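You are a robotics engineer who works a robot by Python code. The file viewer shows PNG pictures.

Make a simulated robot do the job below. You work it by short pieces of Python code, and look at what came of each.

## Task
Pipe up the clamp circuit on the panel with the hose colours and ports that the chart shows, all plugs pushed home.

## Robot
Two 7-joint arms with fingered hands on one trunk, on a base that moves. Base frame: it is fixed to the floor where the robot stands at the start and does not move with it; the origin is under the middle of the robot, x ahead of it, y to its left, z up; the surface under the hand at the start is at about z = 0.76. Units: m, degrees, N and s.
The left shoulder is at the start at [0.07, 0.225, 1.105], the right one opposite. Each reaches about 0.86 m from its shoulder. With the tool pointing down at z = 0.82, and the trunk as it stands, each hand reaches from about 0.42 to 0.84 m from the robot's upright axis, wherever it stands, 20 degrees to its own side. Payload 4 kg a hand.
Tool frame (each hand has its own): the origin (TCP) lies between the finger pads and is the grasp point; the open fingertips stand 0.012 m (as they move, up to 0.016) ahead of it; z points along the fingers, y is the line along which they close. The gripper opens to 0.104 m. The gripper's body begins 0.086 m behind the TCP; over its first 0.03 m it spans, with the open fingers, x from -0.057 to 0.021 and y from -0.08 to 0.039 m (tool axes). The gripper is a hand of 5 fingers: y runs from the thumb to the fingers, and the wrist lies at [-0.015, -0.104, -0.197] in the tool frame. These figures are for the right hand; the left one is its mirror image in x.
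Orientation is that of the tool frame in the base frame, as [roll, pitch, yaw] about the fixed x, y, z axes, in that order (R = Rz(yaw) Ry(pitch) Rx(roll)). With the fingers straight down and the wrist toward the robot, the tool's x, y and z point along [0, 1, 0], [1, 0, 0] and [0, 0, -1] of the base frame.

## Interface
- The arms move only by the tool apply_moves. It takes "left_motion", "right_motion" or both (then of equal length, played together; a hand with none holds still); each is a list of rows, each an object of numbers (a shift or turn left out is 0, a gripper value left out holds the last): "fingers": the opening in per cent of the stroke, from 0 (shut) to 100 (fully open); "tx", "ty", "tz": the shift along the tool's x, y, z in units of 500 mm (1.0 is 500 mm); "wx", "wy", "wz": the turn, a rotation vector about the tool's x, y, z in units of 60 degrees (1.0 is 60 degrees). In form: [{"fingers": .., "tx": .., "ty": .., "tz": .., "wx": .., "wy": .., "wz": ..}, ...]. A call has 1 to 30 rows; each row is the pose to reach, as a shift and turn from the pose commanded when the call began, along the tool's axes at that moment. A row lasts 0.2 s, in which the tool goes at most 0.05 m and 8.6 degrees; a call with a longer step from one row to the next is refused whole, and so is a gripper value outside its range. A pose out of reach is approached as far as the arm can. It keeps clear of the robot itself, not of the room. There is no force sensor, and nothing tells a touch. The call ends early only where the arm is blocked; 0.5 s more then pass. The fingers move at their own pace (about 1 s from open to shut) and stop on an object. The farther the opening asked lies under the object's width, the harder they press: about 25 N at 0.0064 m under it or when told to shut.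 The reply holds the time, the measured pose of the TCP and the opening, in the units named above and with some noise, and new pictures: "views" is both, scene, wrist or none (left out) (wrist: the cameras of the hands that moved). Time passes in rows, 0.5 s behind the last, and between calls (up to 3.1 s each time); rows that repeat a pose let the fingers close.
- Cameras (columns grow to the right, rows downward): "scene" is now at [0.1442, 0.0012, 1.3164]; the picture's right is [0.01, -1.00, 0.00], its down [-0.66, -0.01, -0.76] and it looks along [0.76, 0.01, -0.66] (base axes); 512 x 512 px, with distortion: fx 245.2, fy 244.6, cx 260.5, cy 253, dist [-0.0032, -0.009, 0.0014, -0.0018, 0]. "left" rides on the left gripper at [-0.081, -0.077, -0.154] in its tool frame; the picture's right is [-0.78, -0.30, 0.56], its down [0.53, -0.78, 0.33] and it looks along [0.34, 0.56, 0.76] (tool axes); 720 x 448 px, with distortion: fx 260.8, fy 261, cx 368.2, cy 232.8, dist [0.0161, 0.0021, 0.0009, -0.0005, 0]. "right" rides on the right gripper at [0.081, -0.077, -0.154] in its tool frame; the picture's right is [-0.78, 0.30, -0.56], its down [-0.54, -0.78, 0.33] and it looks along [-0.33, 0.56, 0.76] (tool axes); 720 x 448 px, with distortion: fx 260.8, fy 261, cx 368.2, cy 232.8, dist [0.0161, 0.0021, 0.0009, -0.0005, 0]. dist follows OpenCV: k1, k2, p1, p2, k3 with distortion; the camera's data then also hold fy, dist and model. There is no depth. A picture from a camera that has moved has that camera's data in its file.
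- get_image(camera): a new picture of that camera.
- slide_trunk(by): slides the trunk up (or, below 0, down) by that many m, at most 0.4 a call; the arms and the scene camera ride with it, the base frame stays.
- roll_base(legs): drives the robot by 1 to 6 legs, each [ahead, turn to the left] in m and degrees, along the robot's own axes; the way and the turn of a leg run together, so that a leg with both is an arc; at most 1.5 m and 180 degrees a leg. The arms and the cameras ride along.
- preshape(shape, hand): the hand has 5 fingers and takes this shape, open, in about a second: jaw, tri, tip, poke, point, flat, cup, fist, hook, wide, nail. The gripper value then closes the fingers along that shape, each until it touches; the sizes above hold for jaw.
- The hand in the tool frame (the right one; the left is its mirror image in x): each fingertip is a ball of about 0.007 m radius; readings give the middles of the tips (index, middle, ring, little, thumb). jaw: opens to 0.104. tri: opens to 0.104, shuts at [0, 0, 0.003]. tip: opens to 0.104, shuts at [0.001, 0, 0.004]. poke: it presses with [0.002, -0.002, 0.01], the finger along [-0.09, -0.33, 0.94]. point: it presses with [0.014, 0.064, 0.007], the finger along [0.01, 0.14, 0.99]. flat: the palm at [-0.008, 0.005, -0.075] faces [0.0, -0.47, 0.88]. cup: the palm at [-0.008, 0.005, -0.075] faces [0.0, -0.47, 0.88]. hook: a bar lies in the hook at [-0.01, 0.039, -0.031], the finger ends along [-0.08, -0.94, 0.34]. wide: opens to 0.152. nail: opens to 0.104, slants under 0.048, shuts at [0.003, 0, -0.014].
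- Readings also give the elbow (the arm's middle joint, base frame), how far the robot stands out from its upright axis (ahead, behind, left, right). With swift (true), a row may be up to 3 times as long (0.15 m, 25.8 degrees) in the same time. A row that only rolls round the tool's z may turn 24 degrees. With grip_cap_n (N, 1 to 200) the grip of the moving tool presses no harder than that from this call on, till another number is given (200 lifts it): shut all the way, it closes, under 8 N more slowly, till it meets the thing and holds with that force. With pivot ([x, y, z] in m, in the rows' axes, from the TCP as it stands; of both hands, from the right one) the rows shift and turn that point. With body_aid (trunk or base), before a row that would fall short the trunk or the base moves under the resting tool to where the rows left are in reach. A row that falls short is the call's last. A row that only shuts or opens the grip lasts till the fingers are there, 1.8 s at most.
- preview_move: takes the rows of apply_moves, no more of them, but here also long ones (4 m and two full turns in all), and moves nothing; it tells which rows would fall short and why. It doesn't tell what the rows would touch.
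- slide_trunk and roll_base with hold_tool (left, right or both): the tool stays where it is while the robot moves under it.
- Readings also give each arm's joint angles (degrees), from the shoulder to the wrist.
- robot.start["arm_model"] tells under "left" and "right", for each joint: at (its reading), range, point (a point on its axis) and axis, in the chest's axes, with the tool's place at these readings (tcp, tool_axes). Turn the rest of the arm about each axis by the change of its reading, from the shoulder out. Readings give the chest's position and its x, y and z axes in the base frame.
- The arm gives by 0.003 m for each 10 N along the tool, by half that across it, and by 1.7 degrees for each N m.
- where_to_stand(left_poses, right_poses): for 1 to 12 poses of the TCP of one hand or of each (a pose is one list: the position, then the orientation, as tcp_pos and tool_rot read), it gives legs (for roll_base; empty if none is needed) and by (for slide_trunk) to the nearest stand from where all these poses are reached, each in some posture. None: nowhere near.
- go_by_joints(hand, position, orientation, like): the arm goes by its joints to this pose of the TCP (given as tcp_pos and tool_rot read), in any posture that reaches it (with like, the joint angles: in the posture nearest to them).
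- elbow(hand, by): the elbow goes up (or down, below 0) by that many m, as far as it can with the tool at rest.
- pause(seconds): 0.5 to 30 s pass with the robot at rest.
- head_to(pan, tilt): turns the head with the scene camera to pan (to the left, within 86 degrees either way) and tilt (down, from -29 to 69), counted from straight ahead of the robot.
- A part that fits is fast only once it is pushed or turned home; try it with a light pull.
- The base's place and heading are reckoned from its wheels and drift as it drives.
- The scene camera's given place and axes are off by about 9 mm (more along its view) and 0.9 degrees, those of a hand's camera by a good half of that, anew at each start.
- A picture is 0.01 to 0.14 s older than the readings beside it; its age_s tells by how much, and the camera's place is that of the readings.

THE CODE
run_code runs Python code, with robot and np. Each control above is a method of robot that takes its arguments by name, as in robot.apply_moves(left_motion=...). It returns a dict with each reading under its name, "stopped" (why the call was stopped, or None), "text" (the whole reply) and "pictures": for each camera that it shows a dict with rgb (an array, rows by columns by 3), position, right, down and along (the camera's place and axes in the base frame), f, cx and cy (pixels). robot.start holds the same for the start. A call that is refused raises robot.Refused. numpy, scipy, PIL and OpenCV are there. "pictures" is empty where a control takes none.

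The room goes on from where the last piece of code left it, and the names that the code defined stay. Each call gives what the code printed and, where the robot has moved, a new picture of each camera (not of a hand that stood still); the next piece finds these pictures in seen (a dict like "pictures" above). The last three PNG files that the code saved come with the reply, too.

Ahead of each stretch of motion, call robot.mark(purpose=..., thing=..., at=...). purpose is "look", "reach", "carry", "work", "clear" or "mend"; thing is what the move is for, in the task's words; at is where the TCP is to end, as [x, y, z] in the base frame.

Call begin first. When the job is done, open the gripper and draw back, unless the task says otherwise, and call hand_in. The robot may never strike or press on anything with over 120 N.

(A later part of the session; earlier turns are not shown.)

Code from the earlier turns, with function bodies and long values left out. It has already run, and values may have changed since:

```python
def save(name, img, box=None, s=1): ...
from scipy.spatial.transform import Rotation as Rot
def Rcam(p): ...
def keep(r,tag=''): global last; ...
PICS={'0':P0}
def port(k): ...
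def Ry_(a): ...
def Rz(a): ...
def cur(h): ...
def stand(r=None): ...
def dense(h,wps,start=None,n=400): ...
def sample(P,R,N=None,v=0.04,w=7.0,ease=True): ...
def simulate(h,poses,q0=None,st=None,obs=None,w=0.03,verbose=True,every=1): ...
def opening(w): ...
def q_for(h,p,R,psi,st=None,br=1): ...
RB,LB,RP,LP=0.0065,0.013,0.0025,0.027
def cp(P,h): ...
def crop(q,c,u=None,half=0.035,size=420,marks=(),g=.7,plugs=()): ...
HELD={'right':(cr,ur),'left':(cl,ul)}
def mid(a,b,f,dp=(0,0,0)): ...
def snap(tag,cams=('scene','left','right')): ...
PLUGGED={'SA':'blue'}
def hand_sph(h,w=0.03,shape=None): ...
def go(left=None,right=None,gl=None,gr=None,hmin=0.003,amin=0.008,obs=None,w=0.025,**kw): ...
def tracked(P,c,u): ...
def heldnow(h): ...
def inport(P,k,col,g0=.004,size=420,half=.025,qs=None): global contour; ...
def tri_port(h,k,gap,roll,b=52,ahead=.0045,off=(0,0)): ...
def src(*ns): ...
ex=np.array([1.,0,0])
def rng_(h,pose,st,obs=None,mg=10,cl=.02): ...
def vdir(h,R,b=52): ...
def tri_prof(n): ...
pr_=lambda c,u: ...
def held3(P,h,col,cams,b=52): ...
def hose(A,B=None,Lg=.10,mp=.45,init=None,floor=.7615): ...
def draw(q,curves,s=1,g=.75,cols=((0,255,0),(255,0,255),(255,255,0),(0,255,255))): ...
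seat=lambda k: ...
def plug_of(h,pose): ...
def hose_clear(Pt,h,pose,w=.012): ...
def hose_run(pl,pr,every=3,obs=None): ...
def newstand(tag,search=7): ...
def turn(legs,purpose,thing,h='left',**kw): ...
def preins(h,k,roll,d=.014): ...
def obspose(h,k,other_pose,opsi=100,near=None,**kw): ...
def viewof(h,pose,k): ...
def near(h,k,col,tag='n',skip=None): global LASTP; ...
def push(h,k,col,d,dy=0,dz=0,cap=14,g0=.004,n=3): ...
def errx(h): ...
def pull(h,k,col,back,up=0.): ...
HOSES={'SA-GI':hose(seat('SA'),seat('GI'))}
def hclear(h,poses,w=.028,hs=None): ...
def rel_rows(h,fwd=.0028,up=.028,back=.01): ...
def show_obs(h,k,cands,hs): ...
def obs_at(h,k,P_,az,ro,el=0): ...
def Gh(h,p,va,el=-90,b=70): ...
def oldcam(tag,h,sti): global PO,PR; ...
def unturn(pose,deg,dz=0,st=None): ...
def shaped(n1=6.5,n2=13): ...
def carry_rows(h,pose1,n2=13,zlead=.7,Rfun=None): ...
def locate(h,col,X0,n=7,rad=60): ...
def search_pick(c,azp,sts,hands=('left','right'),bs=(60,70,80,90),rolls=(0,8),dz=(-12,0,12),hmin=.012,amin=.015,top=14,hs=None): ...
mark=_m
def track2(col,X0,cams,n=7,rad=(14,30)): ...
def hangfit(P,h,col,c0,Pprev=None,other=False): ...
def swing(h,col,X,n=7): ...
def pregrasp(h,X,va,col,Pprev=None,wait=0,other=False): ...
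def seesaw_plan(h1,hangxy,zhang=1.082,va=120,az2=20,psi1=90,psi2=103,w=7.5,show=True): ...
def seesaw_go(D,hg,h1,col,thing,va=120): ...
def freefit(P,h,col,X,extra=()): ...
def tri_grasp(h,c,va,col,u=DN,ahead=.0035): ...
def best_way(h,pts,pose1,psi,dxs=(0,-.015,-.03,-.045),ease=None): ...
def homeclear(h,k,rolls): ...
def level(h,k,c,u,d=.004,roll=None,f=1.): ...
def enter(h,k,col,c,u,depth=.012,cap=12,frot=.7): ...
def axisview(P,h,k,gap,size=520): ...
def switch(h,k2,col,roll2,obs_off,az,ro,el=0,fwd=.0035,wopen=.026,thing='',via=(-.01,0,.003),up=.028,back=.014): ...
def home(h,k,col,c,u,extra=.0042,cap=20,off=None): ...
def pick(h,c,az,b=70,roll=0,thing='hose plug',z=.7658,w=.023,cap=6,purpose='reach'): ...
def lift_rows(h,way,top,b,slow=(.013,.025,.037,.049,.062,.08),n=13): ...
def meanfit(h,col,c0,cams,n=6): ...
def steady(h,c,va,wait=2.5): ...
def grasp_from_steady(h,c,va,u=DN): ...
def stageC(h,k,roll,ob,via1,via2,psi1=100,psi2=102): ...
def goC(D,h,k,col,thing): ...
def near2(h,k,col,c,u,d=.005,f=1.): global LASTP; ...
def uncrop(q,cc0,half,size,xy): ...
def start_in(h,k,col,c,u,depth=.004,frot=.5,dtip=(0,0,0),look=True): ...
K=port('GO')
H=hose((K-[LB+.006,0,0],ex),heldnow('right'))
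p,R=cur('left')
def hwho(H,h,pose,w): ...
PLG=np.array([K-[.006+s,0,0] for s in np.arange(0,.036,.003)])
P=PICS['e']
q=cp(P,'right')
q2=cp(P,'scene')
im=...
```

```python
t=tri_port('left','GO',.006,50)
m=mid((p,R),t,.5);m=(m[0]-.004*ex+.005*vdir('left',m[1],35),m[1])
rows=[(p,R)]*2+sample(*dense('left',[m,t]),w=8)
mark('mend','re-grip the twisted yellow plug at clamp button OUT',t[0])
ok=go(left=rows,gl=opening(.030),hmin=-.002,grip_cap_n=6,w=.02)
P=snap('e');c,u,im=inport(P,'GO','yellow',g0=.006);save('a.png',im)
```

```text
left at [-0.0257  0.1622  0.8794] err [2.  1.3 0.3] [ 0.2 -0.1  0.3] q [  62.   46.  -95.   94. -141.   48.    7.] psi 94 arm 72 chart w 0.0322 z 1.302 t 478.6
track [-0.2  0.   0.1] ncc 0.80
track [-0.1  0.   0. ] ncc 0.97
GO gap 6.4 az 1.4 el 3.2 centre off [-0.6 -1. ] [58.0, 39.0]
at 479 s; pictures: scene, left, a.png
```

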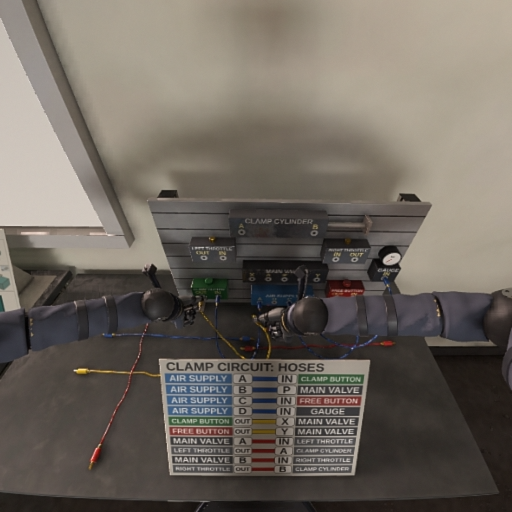

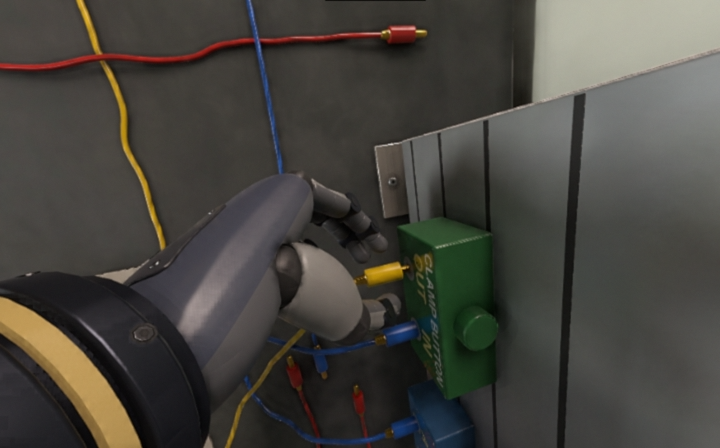

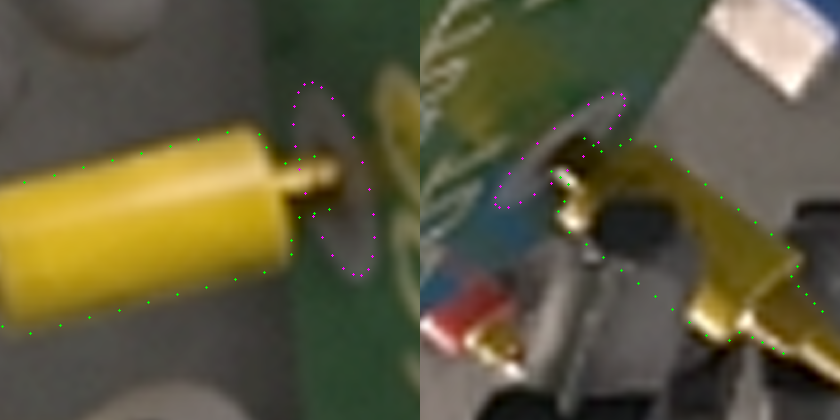

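```python
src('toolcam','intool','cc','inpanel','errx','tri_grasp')
P=PICS['e'];qs=tracked(P,c,u);q0=cp(P,'left');qt=qs[0]
# map plug from tracked frame to raw left camera frame
def remap(X,qa,qb): return qb['position']+Rcam(qb).T@(Rcam(qa)@(X-qa['position'])) if False else None
print(Rcam(q0).round(2),q0['along'])
p,R=cur('left');print(R.T@(c-p)*1e3,R.T@u,(qt['position']-q0['position'])*1e3,np.degrees(Rot.from_matrix(Rcam(qt)@Rcam(q0).T).as_rotvec()))
print(last['left_fingertips'])
```

```text
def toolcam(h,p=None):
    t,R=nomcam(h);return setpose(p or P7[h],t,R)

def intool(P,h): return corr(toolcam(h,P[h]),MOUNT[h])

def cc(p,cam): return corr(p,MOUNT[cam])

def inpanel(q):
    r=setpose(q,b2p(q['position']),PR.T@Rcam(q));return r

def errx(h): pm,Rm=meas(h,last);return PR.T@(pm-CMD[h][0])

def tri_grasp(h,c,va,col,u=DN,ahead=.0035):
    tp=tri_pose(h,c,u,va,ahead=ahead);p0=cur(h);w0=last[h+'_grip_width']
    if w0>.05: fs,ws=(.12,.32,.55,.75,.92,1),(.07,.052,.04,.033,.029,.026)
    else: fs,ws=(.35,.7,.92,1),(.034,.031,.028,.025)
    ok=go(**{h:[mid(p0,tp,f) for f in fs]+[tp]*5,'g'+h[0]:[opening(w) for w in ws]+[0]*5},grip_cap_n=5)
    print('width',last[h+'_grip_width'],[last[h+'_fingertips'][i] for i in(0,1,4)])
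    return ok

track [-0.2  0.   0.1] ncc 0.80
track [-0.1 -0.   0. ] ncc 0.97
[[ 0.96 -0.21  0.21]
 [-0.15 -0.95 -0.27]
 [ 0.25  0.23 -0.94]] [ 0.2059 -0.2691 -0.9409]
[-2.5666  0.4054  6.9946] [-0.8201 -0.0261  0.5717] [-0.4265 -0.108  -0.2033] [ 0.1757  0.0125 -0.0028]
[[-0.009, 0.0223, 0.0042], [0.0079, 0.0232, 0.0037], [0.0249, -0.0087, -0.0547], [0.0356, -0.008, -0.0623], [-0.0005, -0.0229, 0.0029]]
at 479 s; pictures: none, as the robot has not moved
```

```python
p,R=cur('left');t=(p+R@np.array([.0005,.0003,.0005]),R)
ok=go(left=[t]*4,gl=0,hmin=-.006,grip_cap_n=7,w=.013);print([last['left_fingertips'][i] for i in(0,1,4)])
if ok and .009<last['left_grip_width']<.015:
    mark('work','push yellow plug home in clamp button OUT',p+[.011,0,0])
    c,u=home('left','GO','yellow',c,u,extra=.005,cap=22)
```

```text
left at [-0.0258  0.1618  0.8787] err [1.7 1.1 0.4] [ 0.1 -0.   0.4] q [  62.   45.  -95.   94. -141.   48.    7.] psi 94 arm 71 chart w 0.0084 z 1.302 t 480.7
[[-0.0077, 0.0096, 0.0041], [0.009, 0.0111, 0.0041], [0.0003, -0.0115, 0.003]]
at 481 s; pictures: scene, left
```

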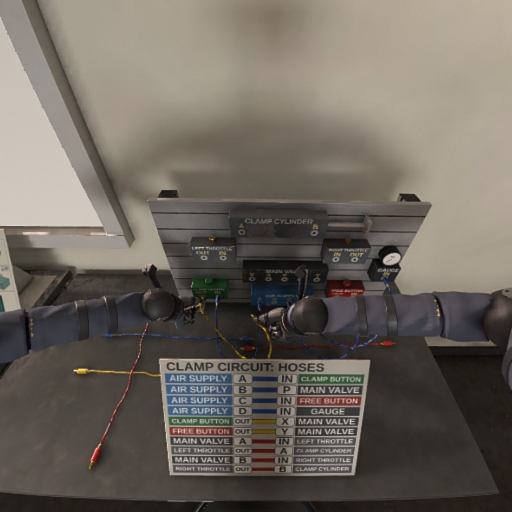

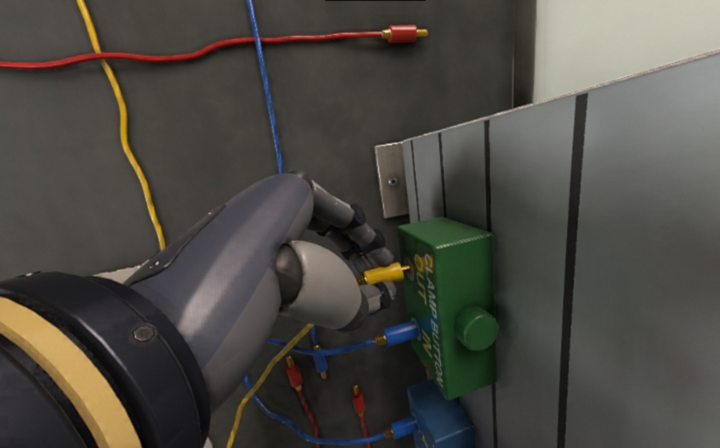

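```python
P=snap('e');c,u,im=inport(P,'GO','yellow',g0=.006,size=520,half=.03);save('a.png',im)
p,R=cur('left');ct=R.T@(c-p);ut=R.T@u;print(ct*1e3,ut,'z0',(ct[2]-ct[0]*ut[2]/ut[0])*1e3)
print(last['right_grip_width'],last['right_fingertips'])
```

```text
track [-0.   0.2  0.1] ncc 0.78
track [-0.1 -0.1  0. ] ncc 0.97
GO gap 6.2 az 2.8 el 3.3 centre off [-1.3 -1.2] [44.0, 38.0]
[-2.8137 -0.2133  7.1134] [-0.8316 -0.0138  0.5553] z0 5.234489292712536
0.0089 [[0.0076, 0.0095, 0.0026], [-0.0086, 0.0128, 0.0031], [-0.0245, -0.0054, -0.0634], [-0.0358, -0.0055, -0.0692], [0.0008, -0.0098, 0.0025]]
at 481 s; pictures: a.png
```

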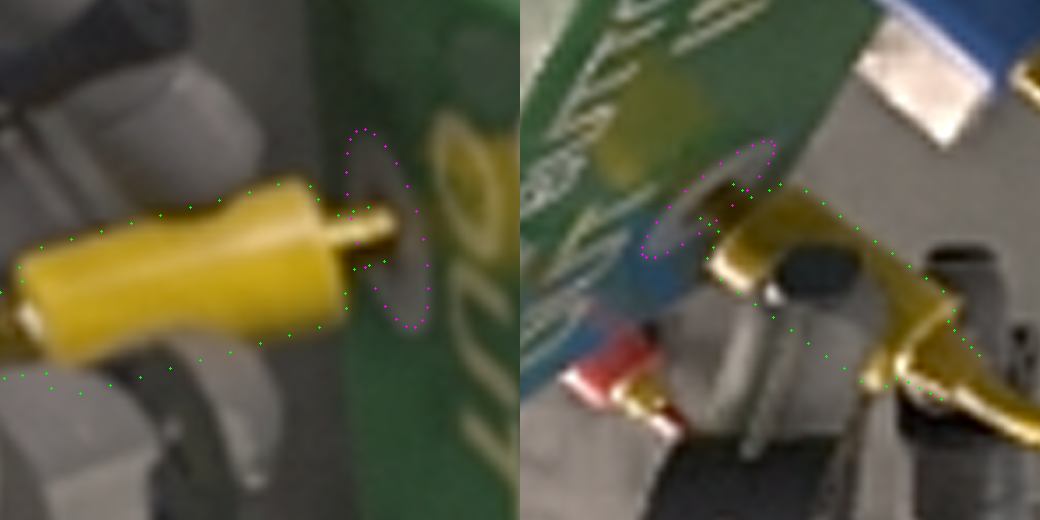

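```python
mark('work','push yellow plug home in clamp button OUT',p+[.011,0,0])
c,u=home('left','GO','yellow',c,u,extra=.005,cap=20,off=(.0008,.0006))
print([last['left_fingertips'][i] for i in(0,1,4)])
```

```text
left at [-0.0146  0.1619  0.8787] err [-5.6  2.3  0.4] [0.1 0.3 0.3] q [  62.   45.  -95.   92. -140.   47.    6.] psi 94 arm 74 chart w 0.0067 z 1.301 t 482.1
track [-1.1  0.2 -0.4] ncc 0.77
track [-1.   0.4  0.3] ncc 0.95
GO gap 6.0 az 1.2 el 5.0 centre off [-0.6 -1.7] [36.0, 39.0]
track [-1.1  0.2 -0.4] ncc 0.77
track [-1.   0.4  0.3] ncc 0.96
[[-0.0096, 0.0069, 0.0029], [0.0077, 0.0098, 0.0027], [0.0012, -0.0111, 0.002]]
at 482 s; pictures: scene, left, a.png
```

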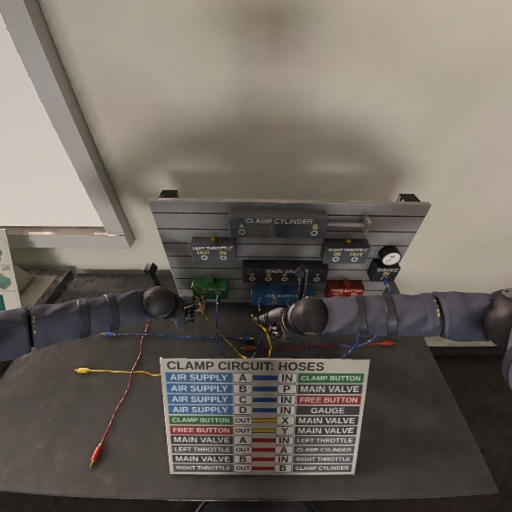

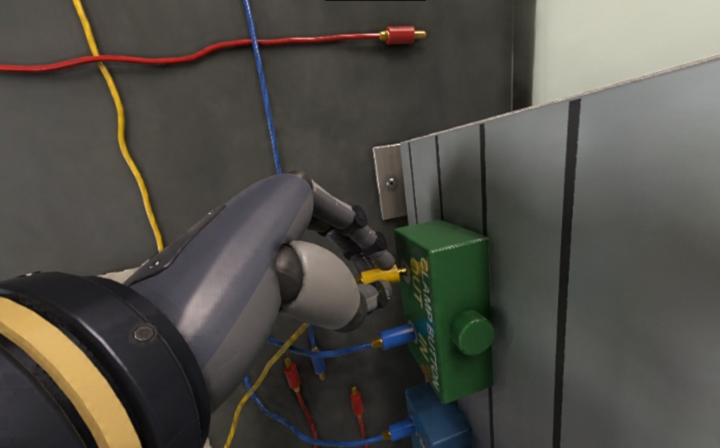

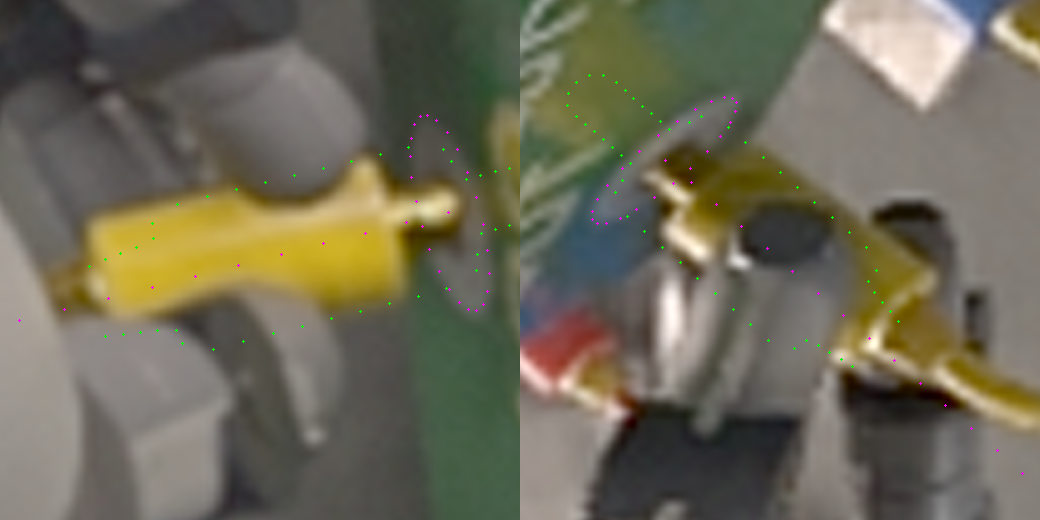

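```python
P=snap('e');qs=tracked(P,K-[LB+.006,0,0],ex)
ims=[]
for az,el in((0,0),(-3,7),(0,10)):
    u_=Rz(np.radians(az))@Ry_(-np.radians(el))@ex;c_=K+.002*ex-u_*(LB+.008)
    ims.append(np.hstack([crop(q,K-[.02,0,0],half=.026,size=480,g=.5,plugs=[(c_,u_)]) for q in qs]))
save('a.png',np.vstack(ims))
print([q['position'].round(3) for q in qs],vdir('left',cur('left')[1]).round(2),cur('left')[1][:,1].round(2))
```

```text
track [-1.1  0.2 -0.4] ncc 0.76
track [-1.   0.4  0.3] ncc 0.95
[array([-0.059,  0.242,  1.046]), array([-0.105, -0.105,  1.086])] [-0.    0.77  0.64] [-0.    0.64 -0.77]
at 482 s; pictures: a.png
```

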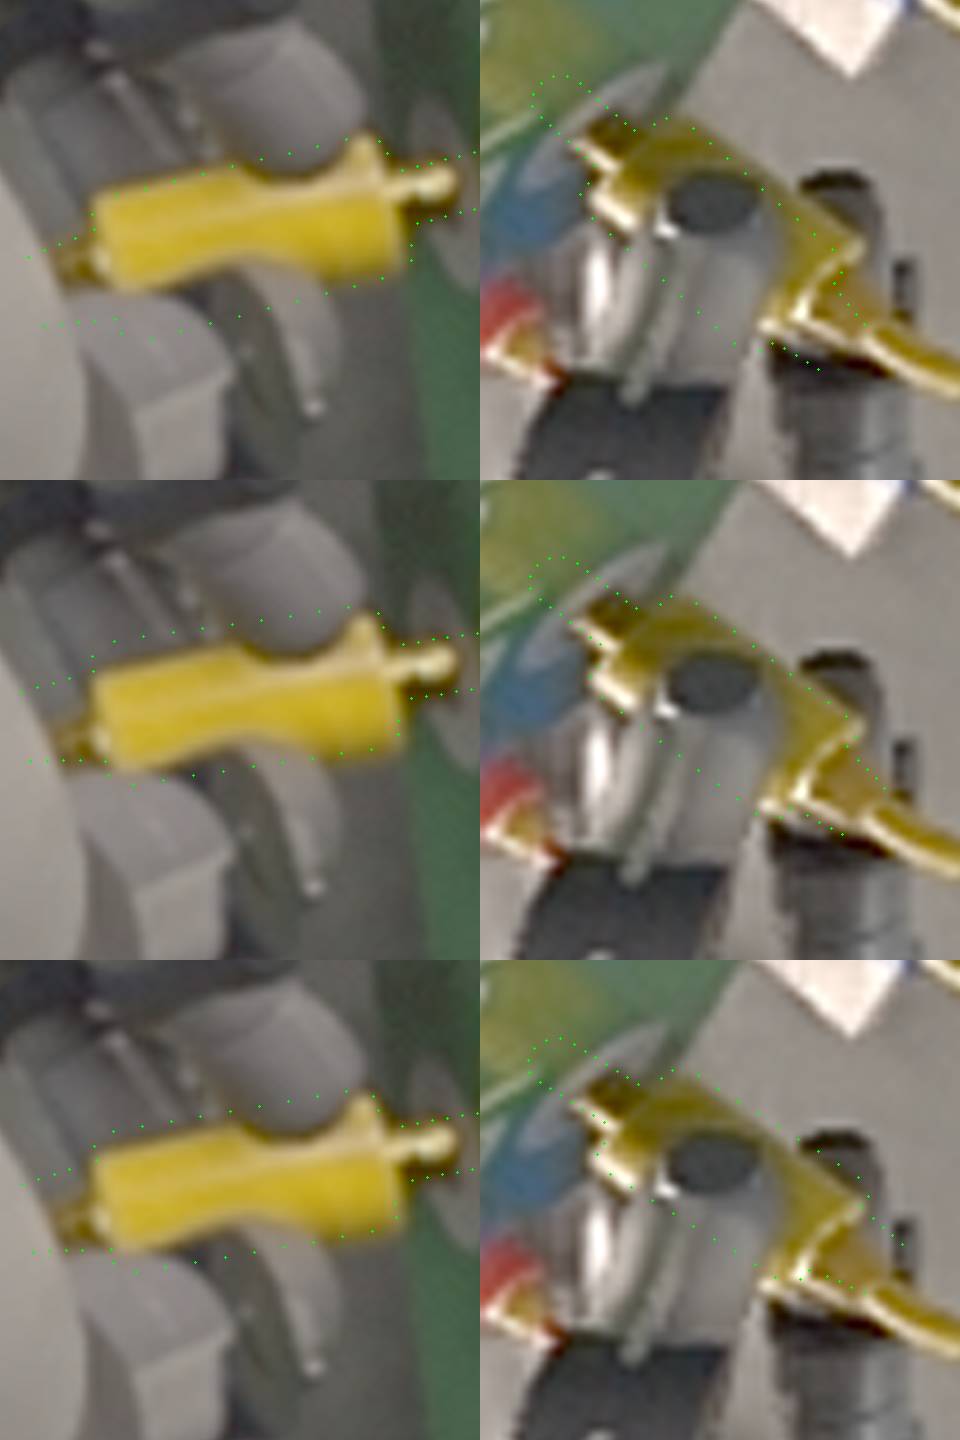

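```python
c,u=push('left','GO','yellow',.0022,0.0,.0026,cap=24,g0=.003,n=3)
print([last['left_fingertips'][i] for i in(0,1,4)]);save('a.png',axisview(PICS['e'],'left','GO',max(0,K[0]-c[0]-LB)))
```

```text
left at [-0.0124  0.1619  0.8813] err [-4.2  3.6  0.3] [0.1 0.  0.3] q [  64.   45.  -97.   92. -139.   47.    6.] psi 95 arm 78 chart w 0.0053 z 1.301 t 483.2
track [-0.4 -0.6  0.1] ncc 0.69
track [-1.1  0.5  0.2] ncc 0.95
GO gap 3.9 az 1.0 el 1.6 centre off [-0.5 -0.5] [24.0, 37.0]
[[-0.0069, 0.0057, 0.0032], [0.0091, 0.0109, 0.0045], [0.0033, -0.0095, 0.0021]]
track [-0.4 -0.6  0. ] ncc 0.68
track [-1.1  0.5  0.2] ncc 0.95
at 483 s; pictures: scene, left, a.png
```

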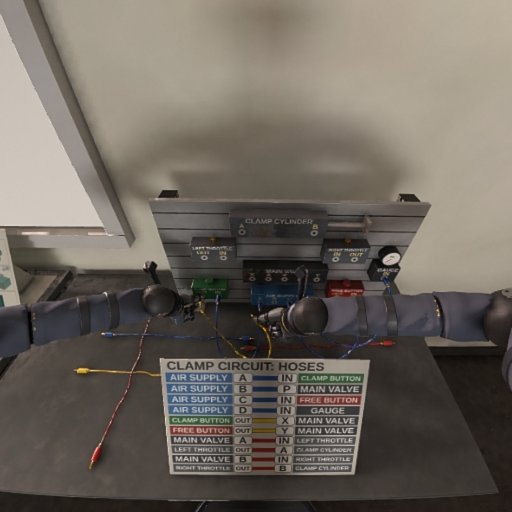

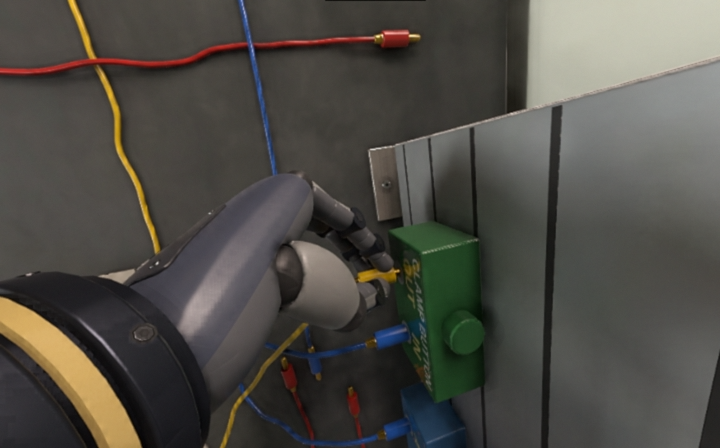

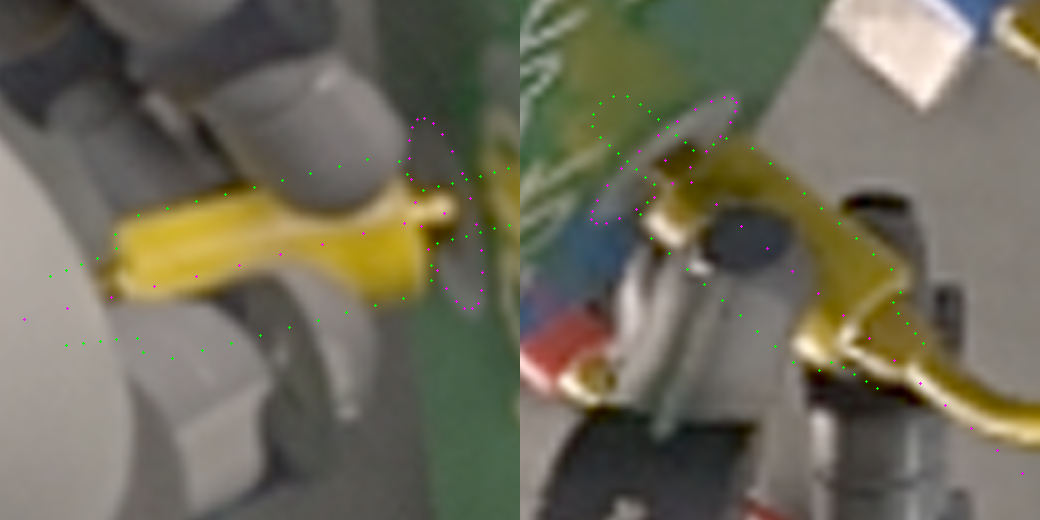

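```python
p,R=cur('left');t=(np.array([-.0240,.1610,.8783]),R)
r1=(p+[-.004,0,-.0003],R);r2=(p+[-.0065,.0003,-.0006],R);r3=(p+[-.009,0,-.0015],R)
mark('mend','take the yellow plug deeper in the pads',t[0])
ok=go(left=[r1,r2,r2,r3,t,t],gl=[0,0,opening(.02),opening(.022),opening(.022),opening(.022)],hmin=-.01,grip_cap_n=7,w=.013)
P=snap('e');c,u,im=inport(P,'GO','yellow',g0=.004,size=520,half=.03);save('a.png',im)
p,R=cur('left');ct=R.T@(c-p);ut=R.T@u;print(ct*1e3,ut,'z0',(ct[2]-ct[0]*ut[2]/ut[0])*1e3)
```

```text
left at [-0.024   0.161   0.8783] err [1.1 0.9 0.5] [ 0.  -0.   0.3] q [  63.   45.  -97.   93. -141.   47.    8.] psi 95 arm 70 chart w 0.0223 z 1.301 t 485.5
track [0.1 0.1 0.2] ncc 0.75
track [0.3 0.1 0.3] ncc 0.96
GO gap 4.4 az 1.7 el 0.7 centre off [-0.7 -0.3] [53.0, 34.0]
[-4.0166 -0.2556  5.6457] [-0.8065  0.0091  0.5912] z0 2.7012509533715274
at 486 s; pictures: scene, left, a.png
```

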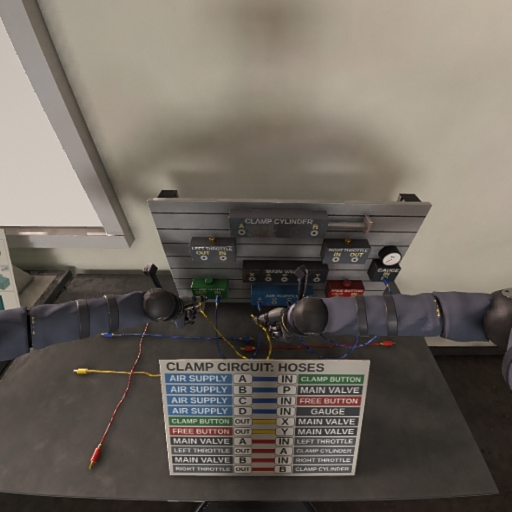

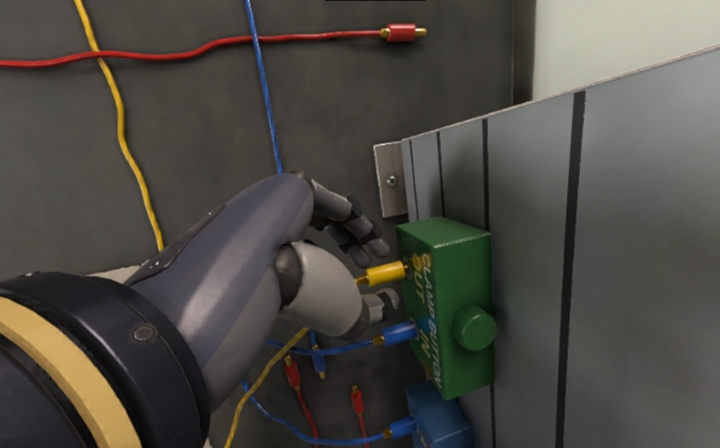

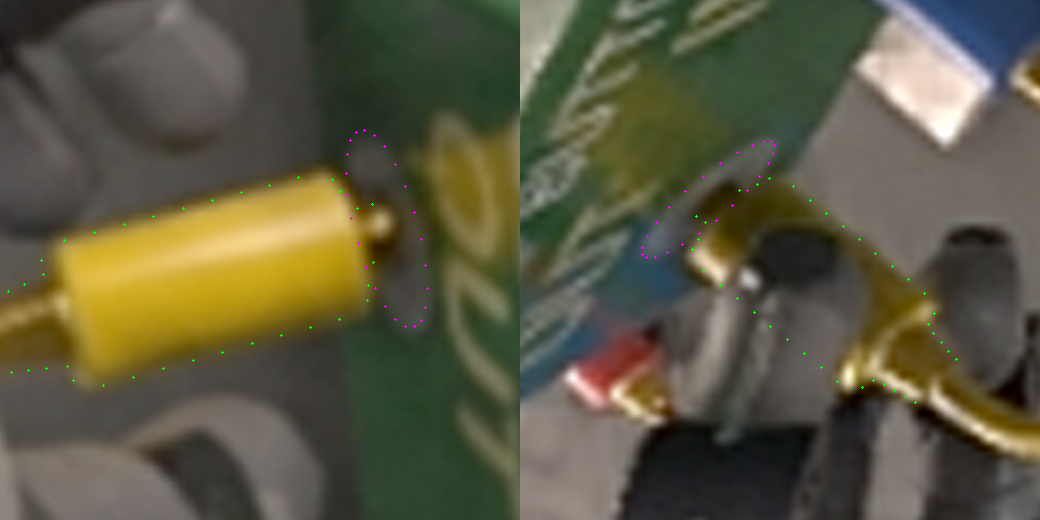

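```python
p,R=cur('left')
mark('work','push yellow plug home in clamp button OUT',p+[.012,0,0])
ok=go(left=[(p,R)]*3,gl=0,hmin=-.006,grip_cap_n=12,w=.013);print([last['left_fingertips'][i] for i in(0,1,4)])
if ok and .007<last['left_grip_width']<.015:
    c,u=home('left','GO','yellow',c,u,extra=.0075,cap=24,off=(0,.0005))
    print([last['left_fingertips'][i] for i in(0,1,4)])
```

```text
left at [-0.024   0.161   0.8783] err [1.1 0.8 0.6] [ 0.1 -0.1  0.4] q [  63.   45.  -97.   93. -141.   47.    8.] psi 95 arm 70 chart w 0.0096 z 1.301 t 487.4
[[-0.0078, 0.0107, 0.004], [0.0075, 0.0103, 0.0029], [-0.0002, -0.0114, 0.0016]]
left at [-0.0121  0.1602  0.8782] err [-6.8  1.8  0.4] [0.1 0.3 0.4] q [  63.   44.  -97.   92. -139.   47.    6.] psi 95 arm 74 chart w 0.0073 z 1.301 t 488.9
track [-1.   0.4 -0.3] ncc 0.75
track [-0.4  0.3  0.2] ncc 0.95
GO gap 3.6 az -0.6 el 1.9 centre off [ 0.2 -0.6] [37.0, 25.0]
track [-1.   0.4 -0.3] ncc 0.75
track [-0.4  0.3  0.2] ncc 0.95
[[-0.0073, 0.01, 0.0042], [0.0097, 0.0091, 0.0033], [0.0019, -0.0099, 0.002]]
at 489 s; pictures: scene, left, a.png
```

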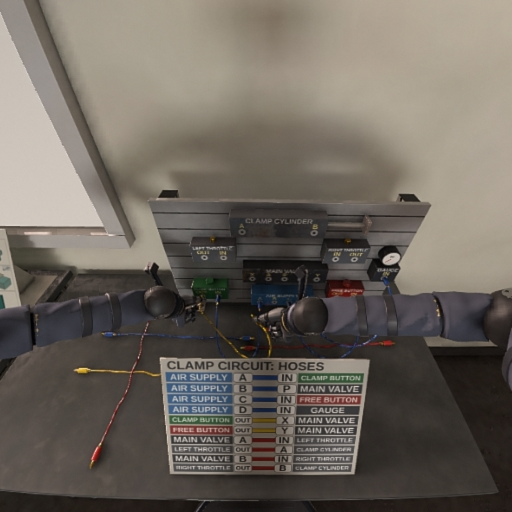

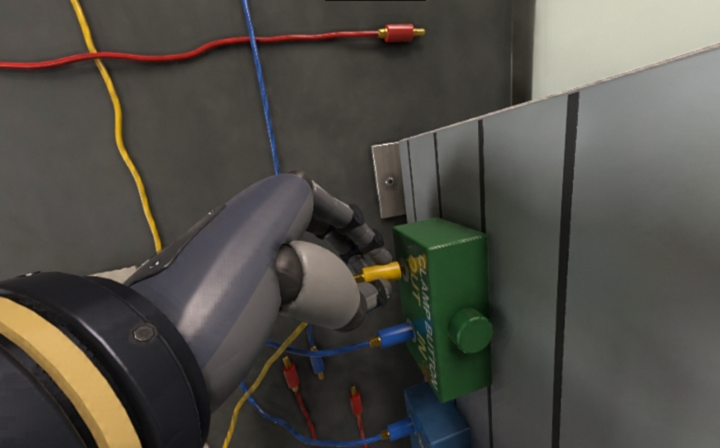

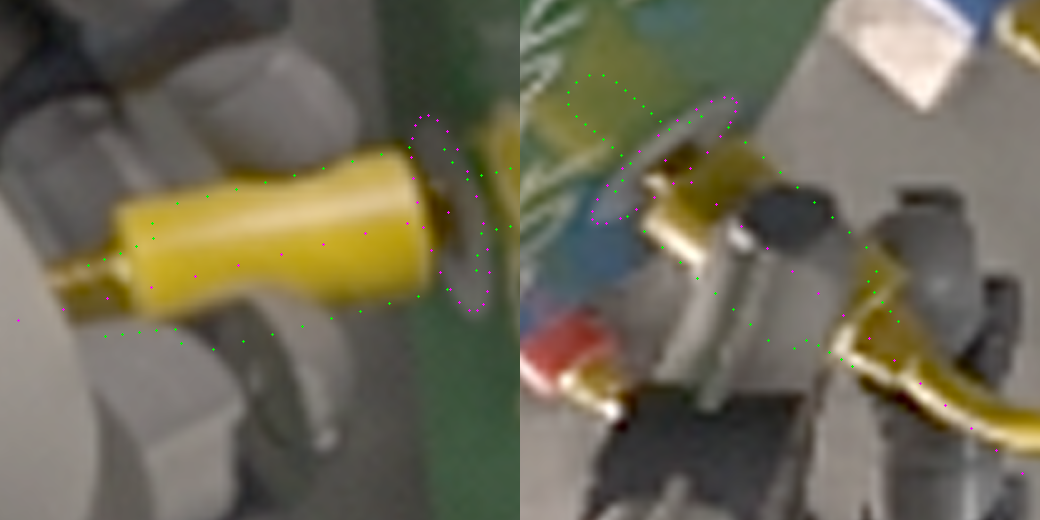

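```python
c,u=push('left','GO','yellow',.0028,-.0010,.0011,cap=26,g0=.001,n=3)
print([last['left_fingertips'][i] for i in(0,1,4)]);save('a.png',axisview(PICS['e'],'left','GO',0))
```

```text
left at [-0.0093  0.1592  0.8793] err [-7.4  3.2 -1.2] [0.2 0.4 0.5] q [  63.   44.  -97.   91. -139.   47.    6.] psi 95 arm 76 chart w 0.0073 z 1.301 t 490.0
track [-0.5  0.   0. ] ncc 0.67
track [-0.3  0.4  0.4] ncc 0.96
GO gap 0.6 az -1.0 el 2.2 centre off [ 0.2 -0.6] [35.0, 24.0]
[[-0.0088, 0.0101, 0.0027], [0.0097, 0.0091, 0.0033], [0.0037, -0.0103, 0.002]]
track [-0.5  0.   0. ] ncc 0.66
track [-0.3  0.4  0.4] ncc 0.96
at 490 s; pictures: scene, left, a.png
```

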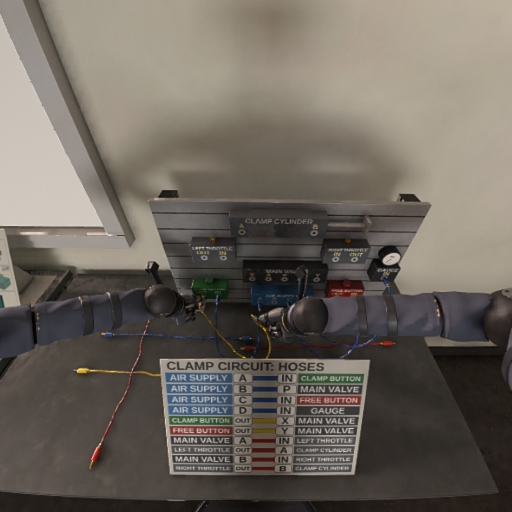

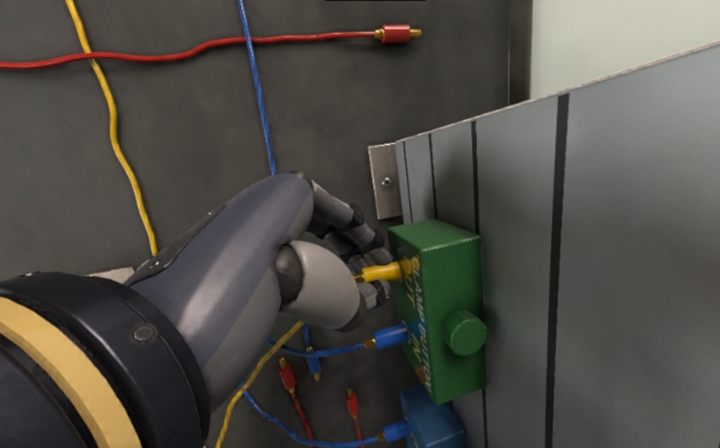

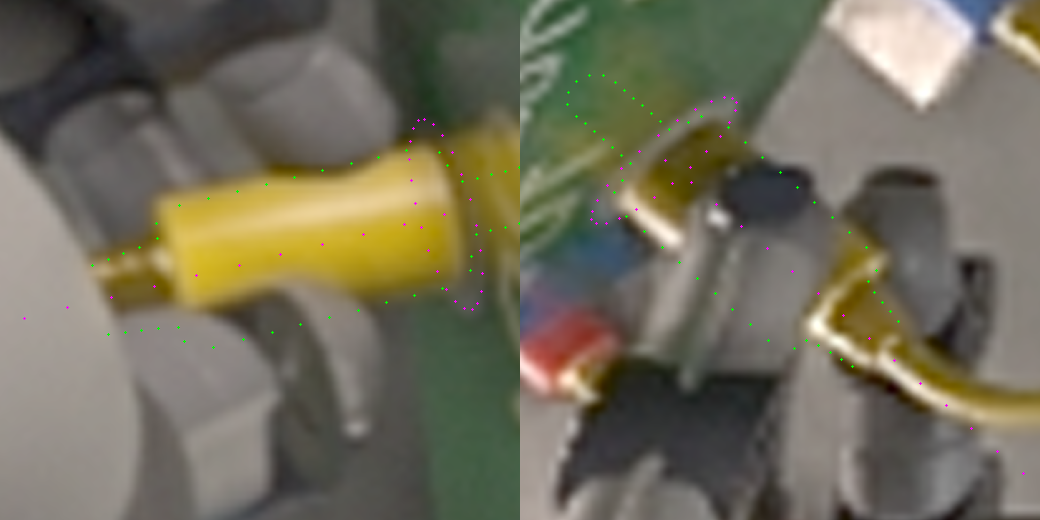

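```python
c,u=push('left','GO','yellow',.0012,-.0012,.0006,cap=26,g0=.0,n=2)
save('b.png',axisview(PICS['e'],'left','GO',0))
e=errx('left');print(e)
if K[0]-c[0]-LB<.0004:
    p,R=cur('left');d=np.array([-(.0011-e[0]+.0052),.0018,-.0005]);mark('work','light pull on the plug',p+d)
    ok=go(left=[(p+d*f,R) for f in(.45,.8,1)],gl=0,hmin=-.012)
    P=snap('e');c,u,im=inport(P,'GO','yellow',g0=.001);save('a.png',im)
```

```text
left at [-0.0081  0.158   0.8799] err [-7.   4.5 -1.3] [0.2 0.4 0.5] q [  63.   44.  -96.   91. -139.   47.    6.] psi 95 arm 77 chart w 0.0073 z 1.301 t 490.8
track [-1.  -0.1 -0.2] ncc 0.66
track [-0.6  0.5  0.5] ncc 0.96
GO gap 0.5 az -0.4 el 1.4 centre off [ 0.1 -0.5] [30.0, 23.0]
track [-1.  -0.1 -0.2] ncc 0.66
track [-0.6  0.5  0.5] ncc 0.96
[-0.007   0.0045 -0.0013]
at 491 s; pictures: scene, a.png, b.png
```

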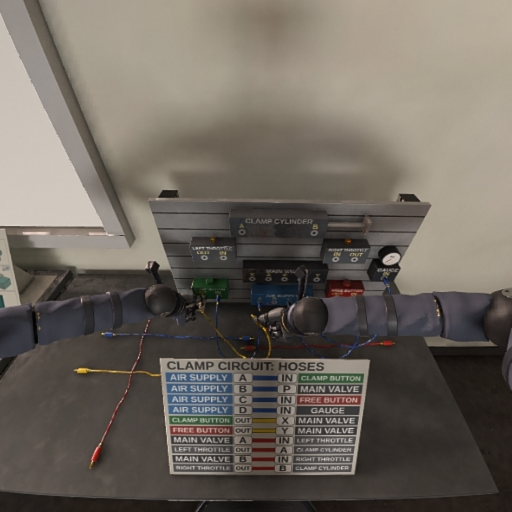

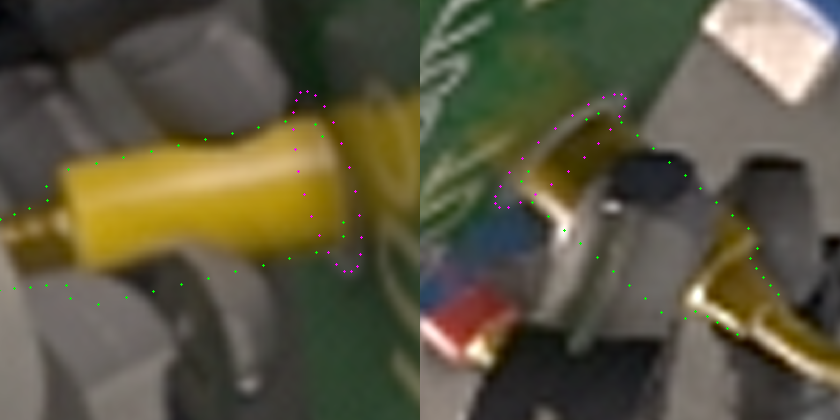

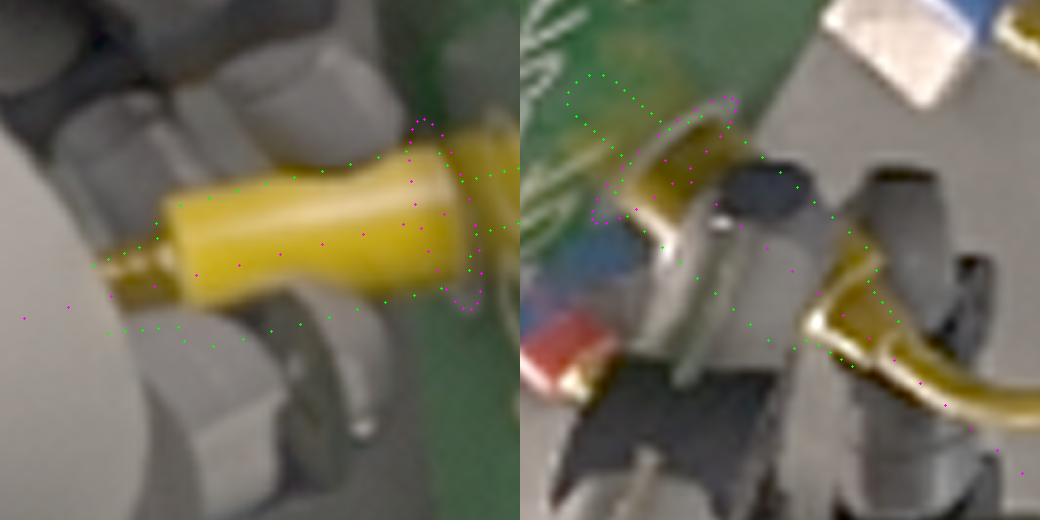

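```python
p,R=cur('left');d=np.array([-.0135,.0022,-.0008]);mark('work','light pull on the plug',p+d)
ok=go(left=[(p+d*f,R) for f in(.45,.8,1)],gl=0,hmin=-.012)
P=snap('e');c,u,im=inport(P,'GO','yellow',g0=.001);save('a.png',axisview(P,'left','GO',0))
```

```text
left at [-0.0216  0.1602  0.8791] err [ 5.   1.  -0.1] [ 0.2 -0.1  0.6] q [  62.   45.  -96.   93. -141.   47.    8.] psi 94 arm 75 chart w 0.0070 z 1.302 t 491.7
track [-0.8  0.4 -0.4] ncc 0.68
track [ 0.1 -0.2 -0.2] ncc 0.94
GO gap 0.6 az -0.8 el -0.2 centre off [0. 0.] [30.0, 21.0]
track [-0.8  0.4 -0.4] ncc 0.69
track [ 0.1 -0.2 -0.3] ncc 0.94
at 492 s; pictures: scene, a.png
```

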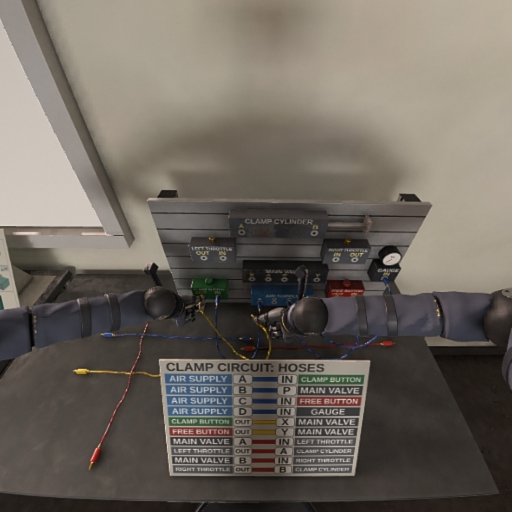

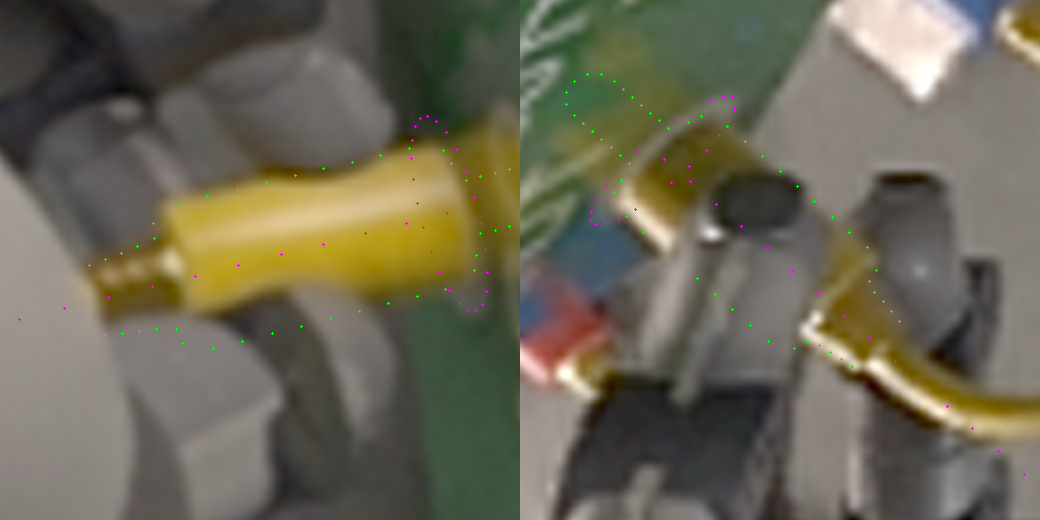

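```python
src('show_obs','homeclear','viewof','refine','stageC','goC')
PLUGGED['GO']='yellow'
ob=obs_at('left','X',[-.115,.175,0],29,48)
print(HELD['right'])
```

```text
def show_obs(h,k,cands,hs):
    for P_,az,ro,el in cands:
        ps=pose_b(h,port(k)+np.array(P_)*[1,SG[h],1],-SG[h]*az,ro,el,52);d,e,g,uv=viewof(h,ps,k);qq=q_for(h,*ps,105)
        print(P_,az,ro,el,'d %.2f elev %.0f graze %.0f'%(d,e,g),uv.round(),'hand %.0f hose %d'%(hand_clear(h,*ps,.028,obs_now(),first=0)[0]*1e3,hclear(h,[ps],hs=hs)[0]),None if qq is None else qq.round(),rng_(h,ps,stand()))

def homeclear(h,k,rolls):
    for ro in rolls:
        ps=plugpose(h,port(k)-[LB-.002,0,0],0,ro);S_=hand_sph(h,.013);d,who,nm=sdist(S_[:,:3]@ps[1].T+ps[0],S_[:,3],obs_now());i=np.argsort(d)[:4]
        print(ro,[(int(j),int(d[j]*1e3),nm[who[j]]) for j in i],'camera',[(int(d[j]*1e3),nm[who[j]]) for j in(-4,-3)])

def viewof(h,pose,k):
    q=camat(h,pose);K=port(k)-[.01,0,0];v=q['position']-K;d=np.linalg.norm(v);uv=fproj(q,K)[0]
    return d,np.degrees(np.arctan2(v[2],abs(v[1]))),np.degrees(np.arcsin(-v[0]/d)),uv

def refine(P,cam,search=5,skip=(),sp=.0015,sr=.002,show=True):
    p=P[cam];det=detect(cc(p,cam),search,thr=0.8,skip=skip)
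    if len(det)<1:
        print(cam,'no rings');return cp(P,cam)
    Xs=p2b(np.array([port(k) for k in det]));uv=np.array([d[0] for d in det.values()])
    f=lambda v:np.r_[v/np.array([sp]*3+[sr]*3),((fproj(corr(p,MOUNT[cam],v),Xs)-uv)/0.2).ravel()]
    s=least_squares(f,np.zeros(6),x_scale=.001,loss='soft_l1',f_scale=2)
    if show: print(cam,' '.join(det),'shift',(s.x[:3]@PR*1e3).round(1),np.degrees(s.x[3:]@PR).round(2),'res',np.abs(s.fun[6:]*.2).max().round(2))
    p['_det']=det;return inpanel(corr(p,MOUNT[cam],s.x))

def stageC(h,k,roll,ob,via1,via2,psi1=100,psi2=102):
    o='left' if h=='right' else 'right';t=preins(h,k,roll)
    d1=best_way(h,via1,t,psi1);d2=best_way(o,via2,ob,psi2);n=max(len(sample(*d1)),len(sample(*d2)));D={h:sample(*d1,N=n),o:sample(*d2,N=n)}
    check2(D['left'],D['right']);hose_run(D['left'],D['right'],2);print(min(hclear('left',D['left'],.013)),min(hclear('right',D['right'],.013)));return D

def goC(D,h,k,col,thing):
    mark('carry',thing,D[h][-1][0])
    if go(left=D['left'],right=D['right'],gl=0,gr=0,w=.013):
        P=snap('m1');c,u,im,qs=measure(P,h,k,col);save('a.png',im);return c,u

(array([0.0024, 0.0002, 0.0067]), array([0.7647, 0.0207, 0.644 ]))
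at 492 s; pictures: none, as the robot has not moved
```

```python
HY=hose(seat('GO'),seat('X'));HY0=hose(seat('GO'),heldnow('right'))
homeclear('right','X',(15,25,35))
show_obs('left','X',[([-.115,.175,0],29,48,0),([-.115,.175,.015],29,48,0),([-.11,.17,.02],35,55,0)],list(HOSES.values())+[HY,HY0])
for ro in(20,30): print(rng_('right',preins('right','X',ro),stand()),q_for('right',*preins('right','X',ro),95))
```

```text
15 [(0, 1, 'mv'), (2, 7, 'mv'), (1, 7, 'mv'), (6, 14, 'mv')] camera [(49, 'cyl'), (40, 'cyl')]
25 [(0, 1, 'mv'), (2, 7, 'mv'), (1, 7, 'mv'), (6, 14, 'mv')] camera [(49, 'cyl'), (40, 'cyl')]
35 [(0, 1, 'mv'), (2, 7, 'mv'), (1, 7, 'mv'), (6, 14, 'mv')] camera [(49, 'cyl'), (40, 'cyl')]
[-0.115, 0.175, 0] 29 48 0 d 0.32 elev 33 graze 18 [573. 329.] hand 77 hose 75 [  82.   64. -112.  114. -121.   38.  -28.] 8..116(e114)
[-0.115, 0.175, 0.015] 29 48 0 d 0.33 elev 36 graze 18 [558. 321.] hand 82 hose 88 [  86.   64. -114.  115. -119.   39.  -29.] 8..116(e115)
[-0.11, 0.17, 0.02] 35 55 0 d 0.33 elev 34 graze 14 [547. 292.] hand 89 hose 89 [  85.   64. -112.  109.  -96.   35.  -52.] 12..116(e109)
72..136(e86) [  78.3877    3.2007 -106.275    85.6358 -134.4097   93.2515   18.7195]
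68..136(e91) [  78.9158    8.567  -105.8266   90.8698 -134.7      85.0717   23.6065]
at 492 s; pictures: none, as the robot has not moved
```

```python
HOSES['tmp']=HY0
r=switch('left','X','yellow',30,[-.115,.175,.005],29,48,fwd=.004,wopen=.028,thing='yellow plug to main valve X',via=(-.012,0,.003))
del HOSES['tmp']
if r is not None: c,u=r
```

```text
8 hose [9, 9, 9, 13, 18, 23, 34, 50, 65, 76, 81] [7, 6, 6, 9, 14, 20, 22, 24, 27, 30, 32]
left n 11 min mg 24 arm 75 hand 9 minq6 45 end q [  67.   65.  -92.  115. -120.   45.  -34.]
right n 11 min mg 23 arm 58 hand 38 minq6 53 end q [  77.    9. -103.   91. -137.   87.   22.]
sep 135
left at [-0.115   0.175   0.9676] err [0.  0.8 1.1] [-0.  -0.2  0.2] q [  75.   65. -102.  114. -120.   42.  -32.] psi 100 arm 141 chart w 0.0296 z 1.301 t 494.4
right at [-0.0471 -0.0017  0.9657] err [-0.8  0.2 -0.4] [-0.2 -0.1 -0. ] q [  75.    9. -101.   91. -138.   88.   20.] psi 89 arm 101 chart w 0.0065 z 1.301 t 494.4
right X MA P MB Y SB FO shift [-0.5 -0.  -0.8] [-0.07  0.    0.03] res 0.09
left LO X MA P MB SB FO shift [ 0.2 -0.  -0.8] [-0.04 -0.03  0.02] res 0.33
tip-port mm [-15.9   1.5 -11. ] az 5.3 el -11.1 vs held [ -1.9   1.5 -11. ] [54.0, 69.0]
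at 494 s; pictures: scene, right, left, a.png
```

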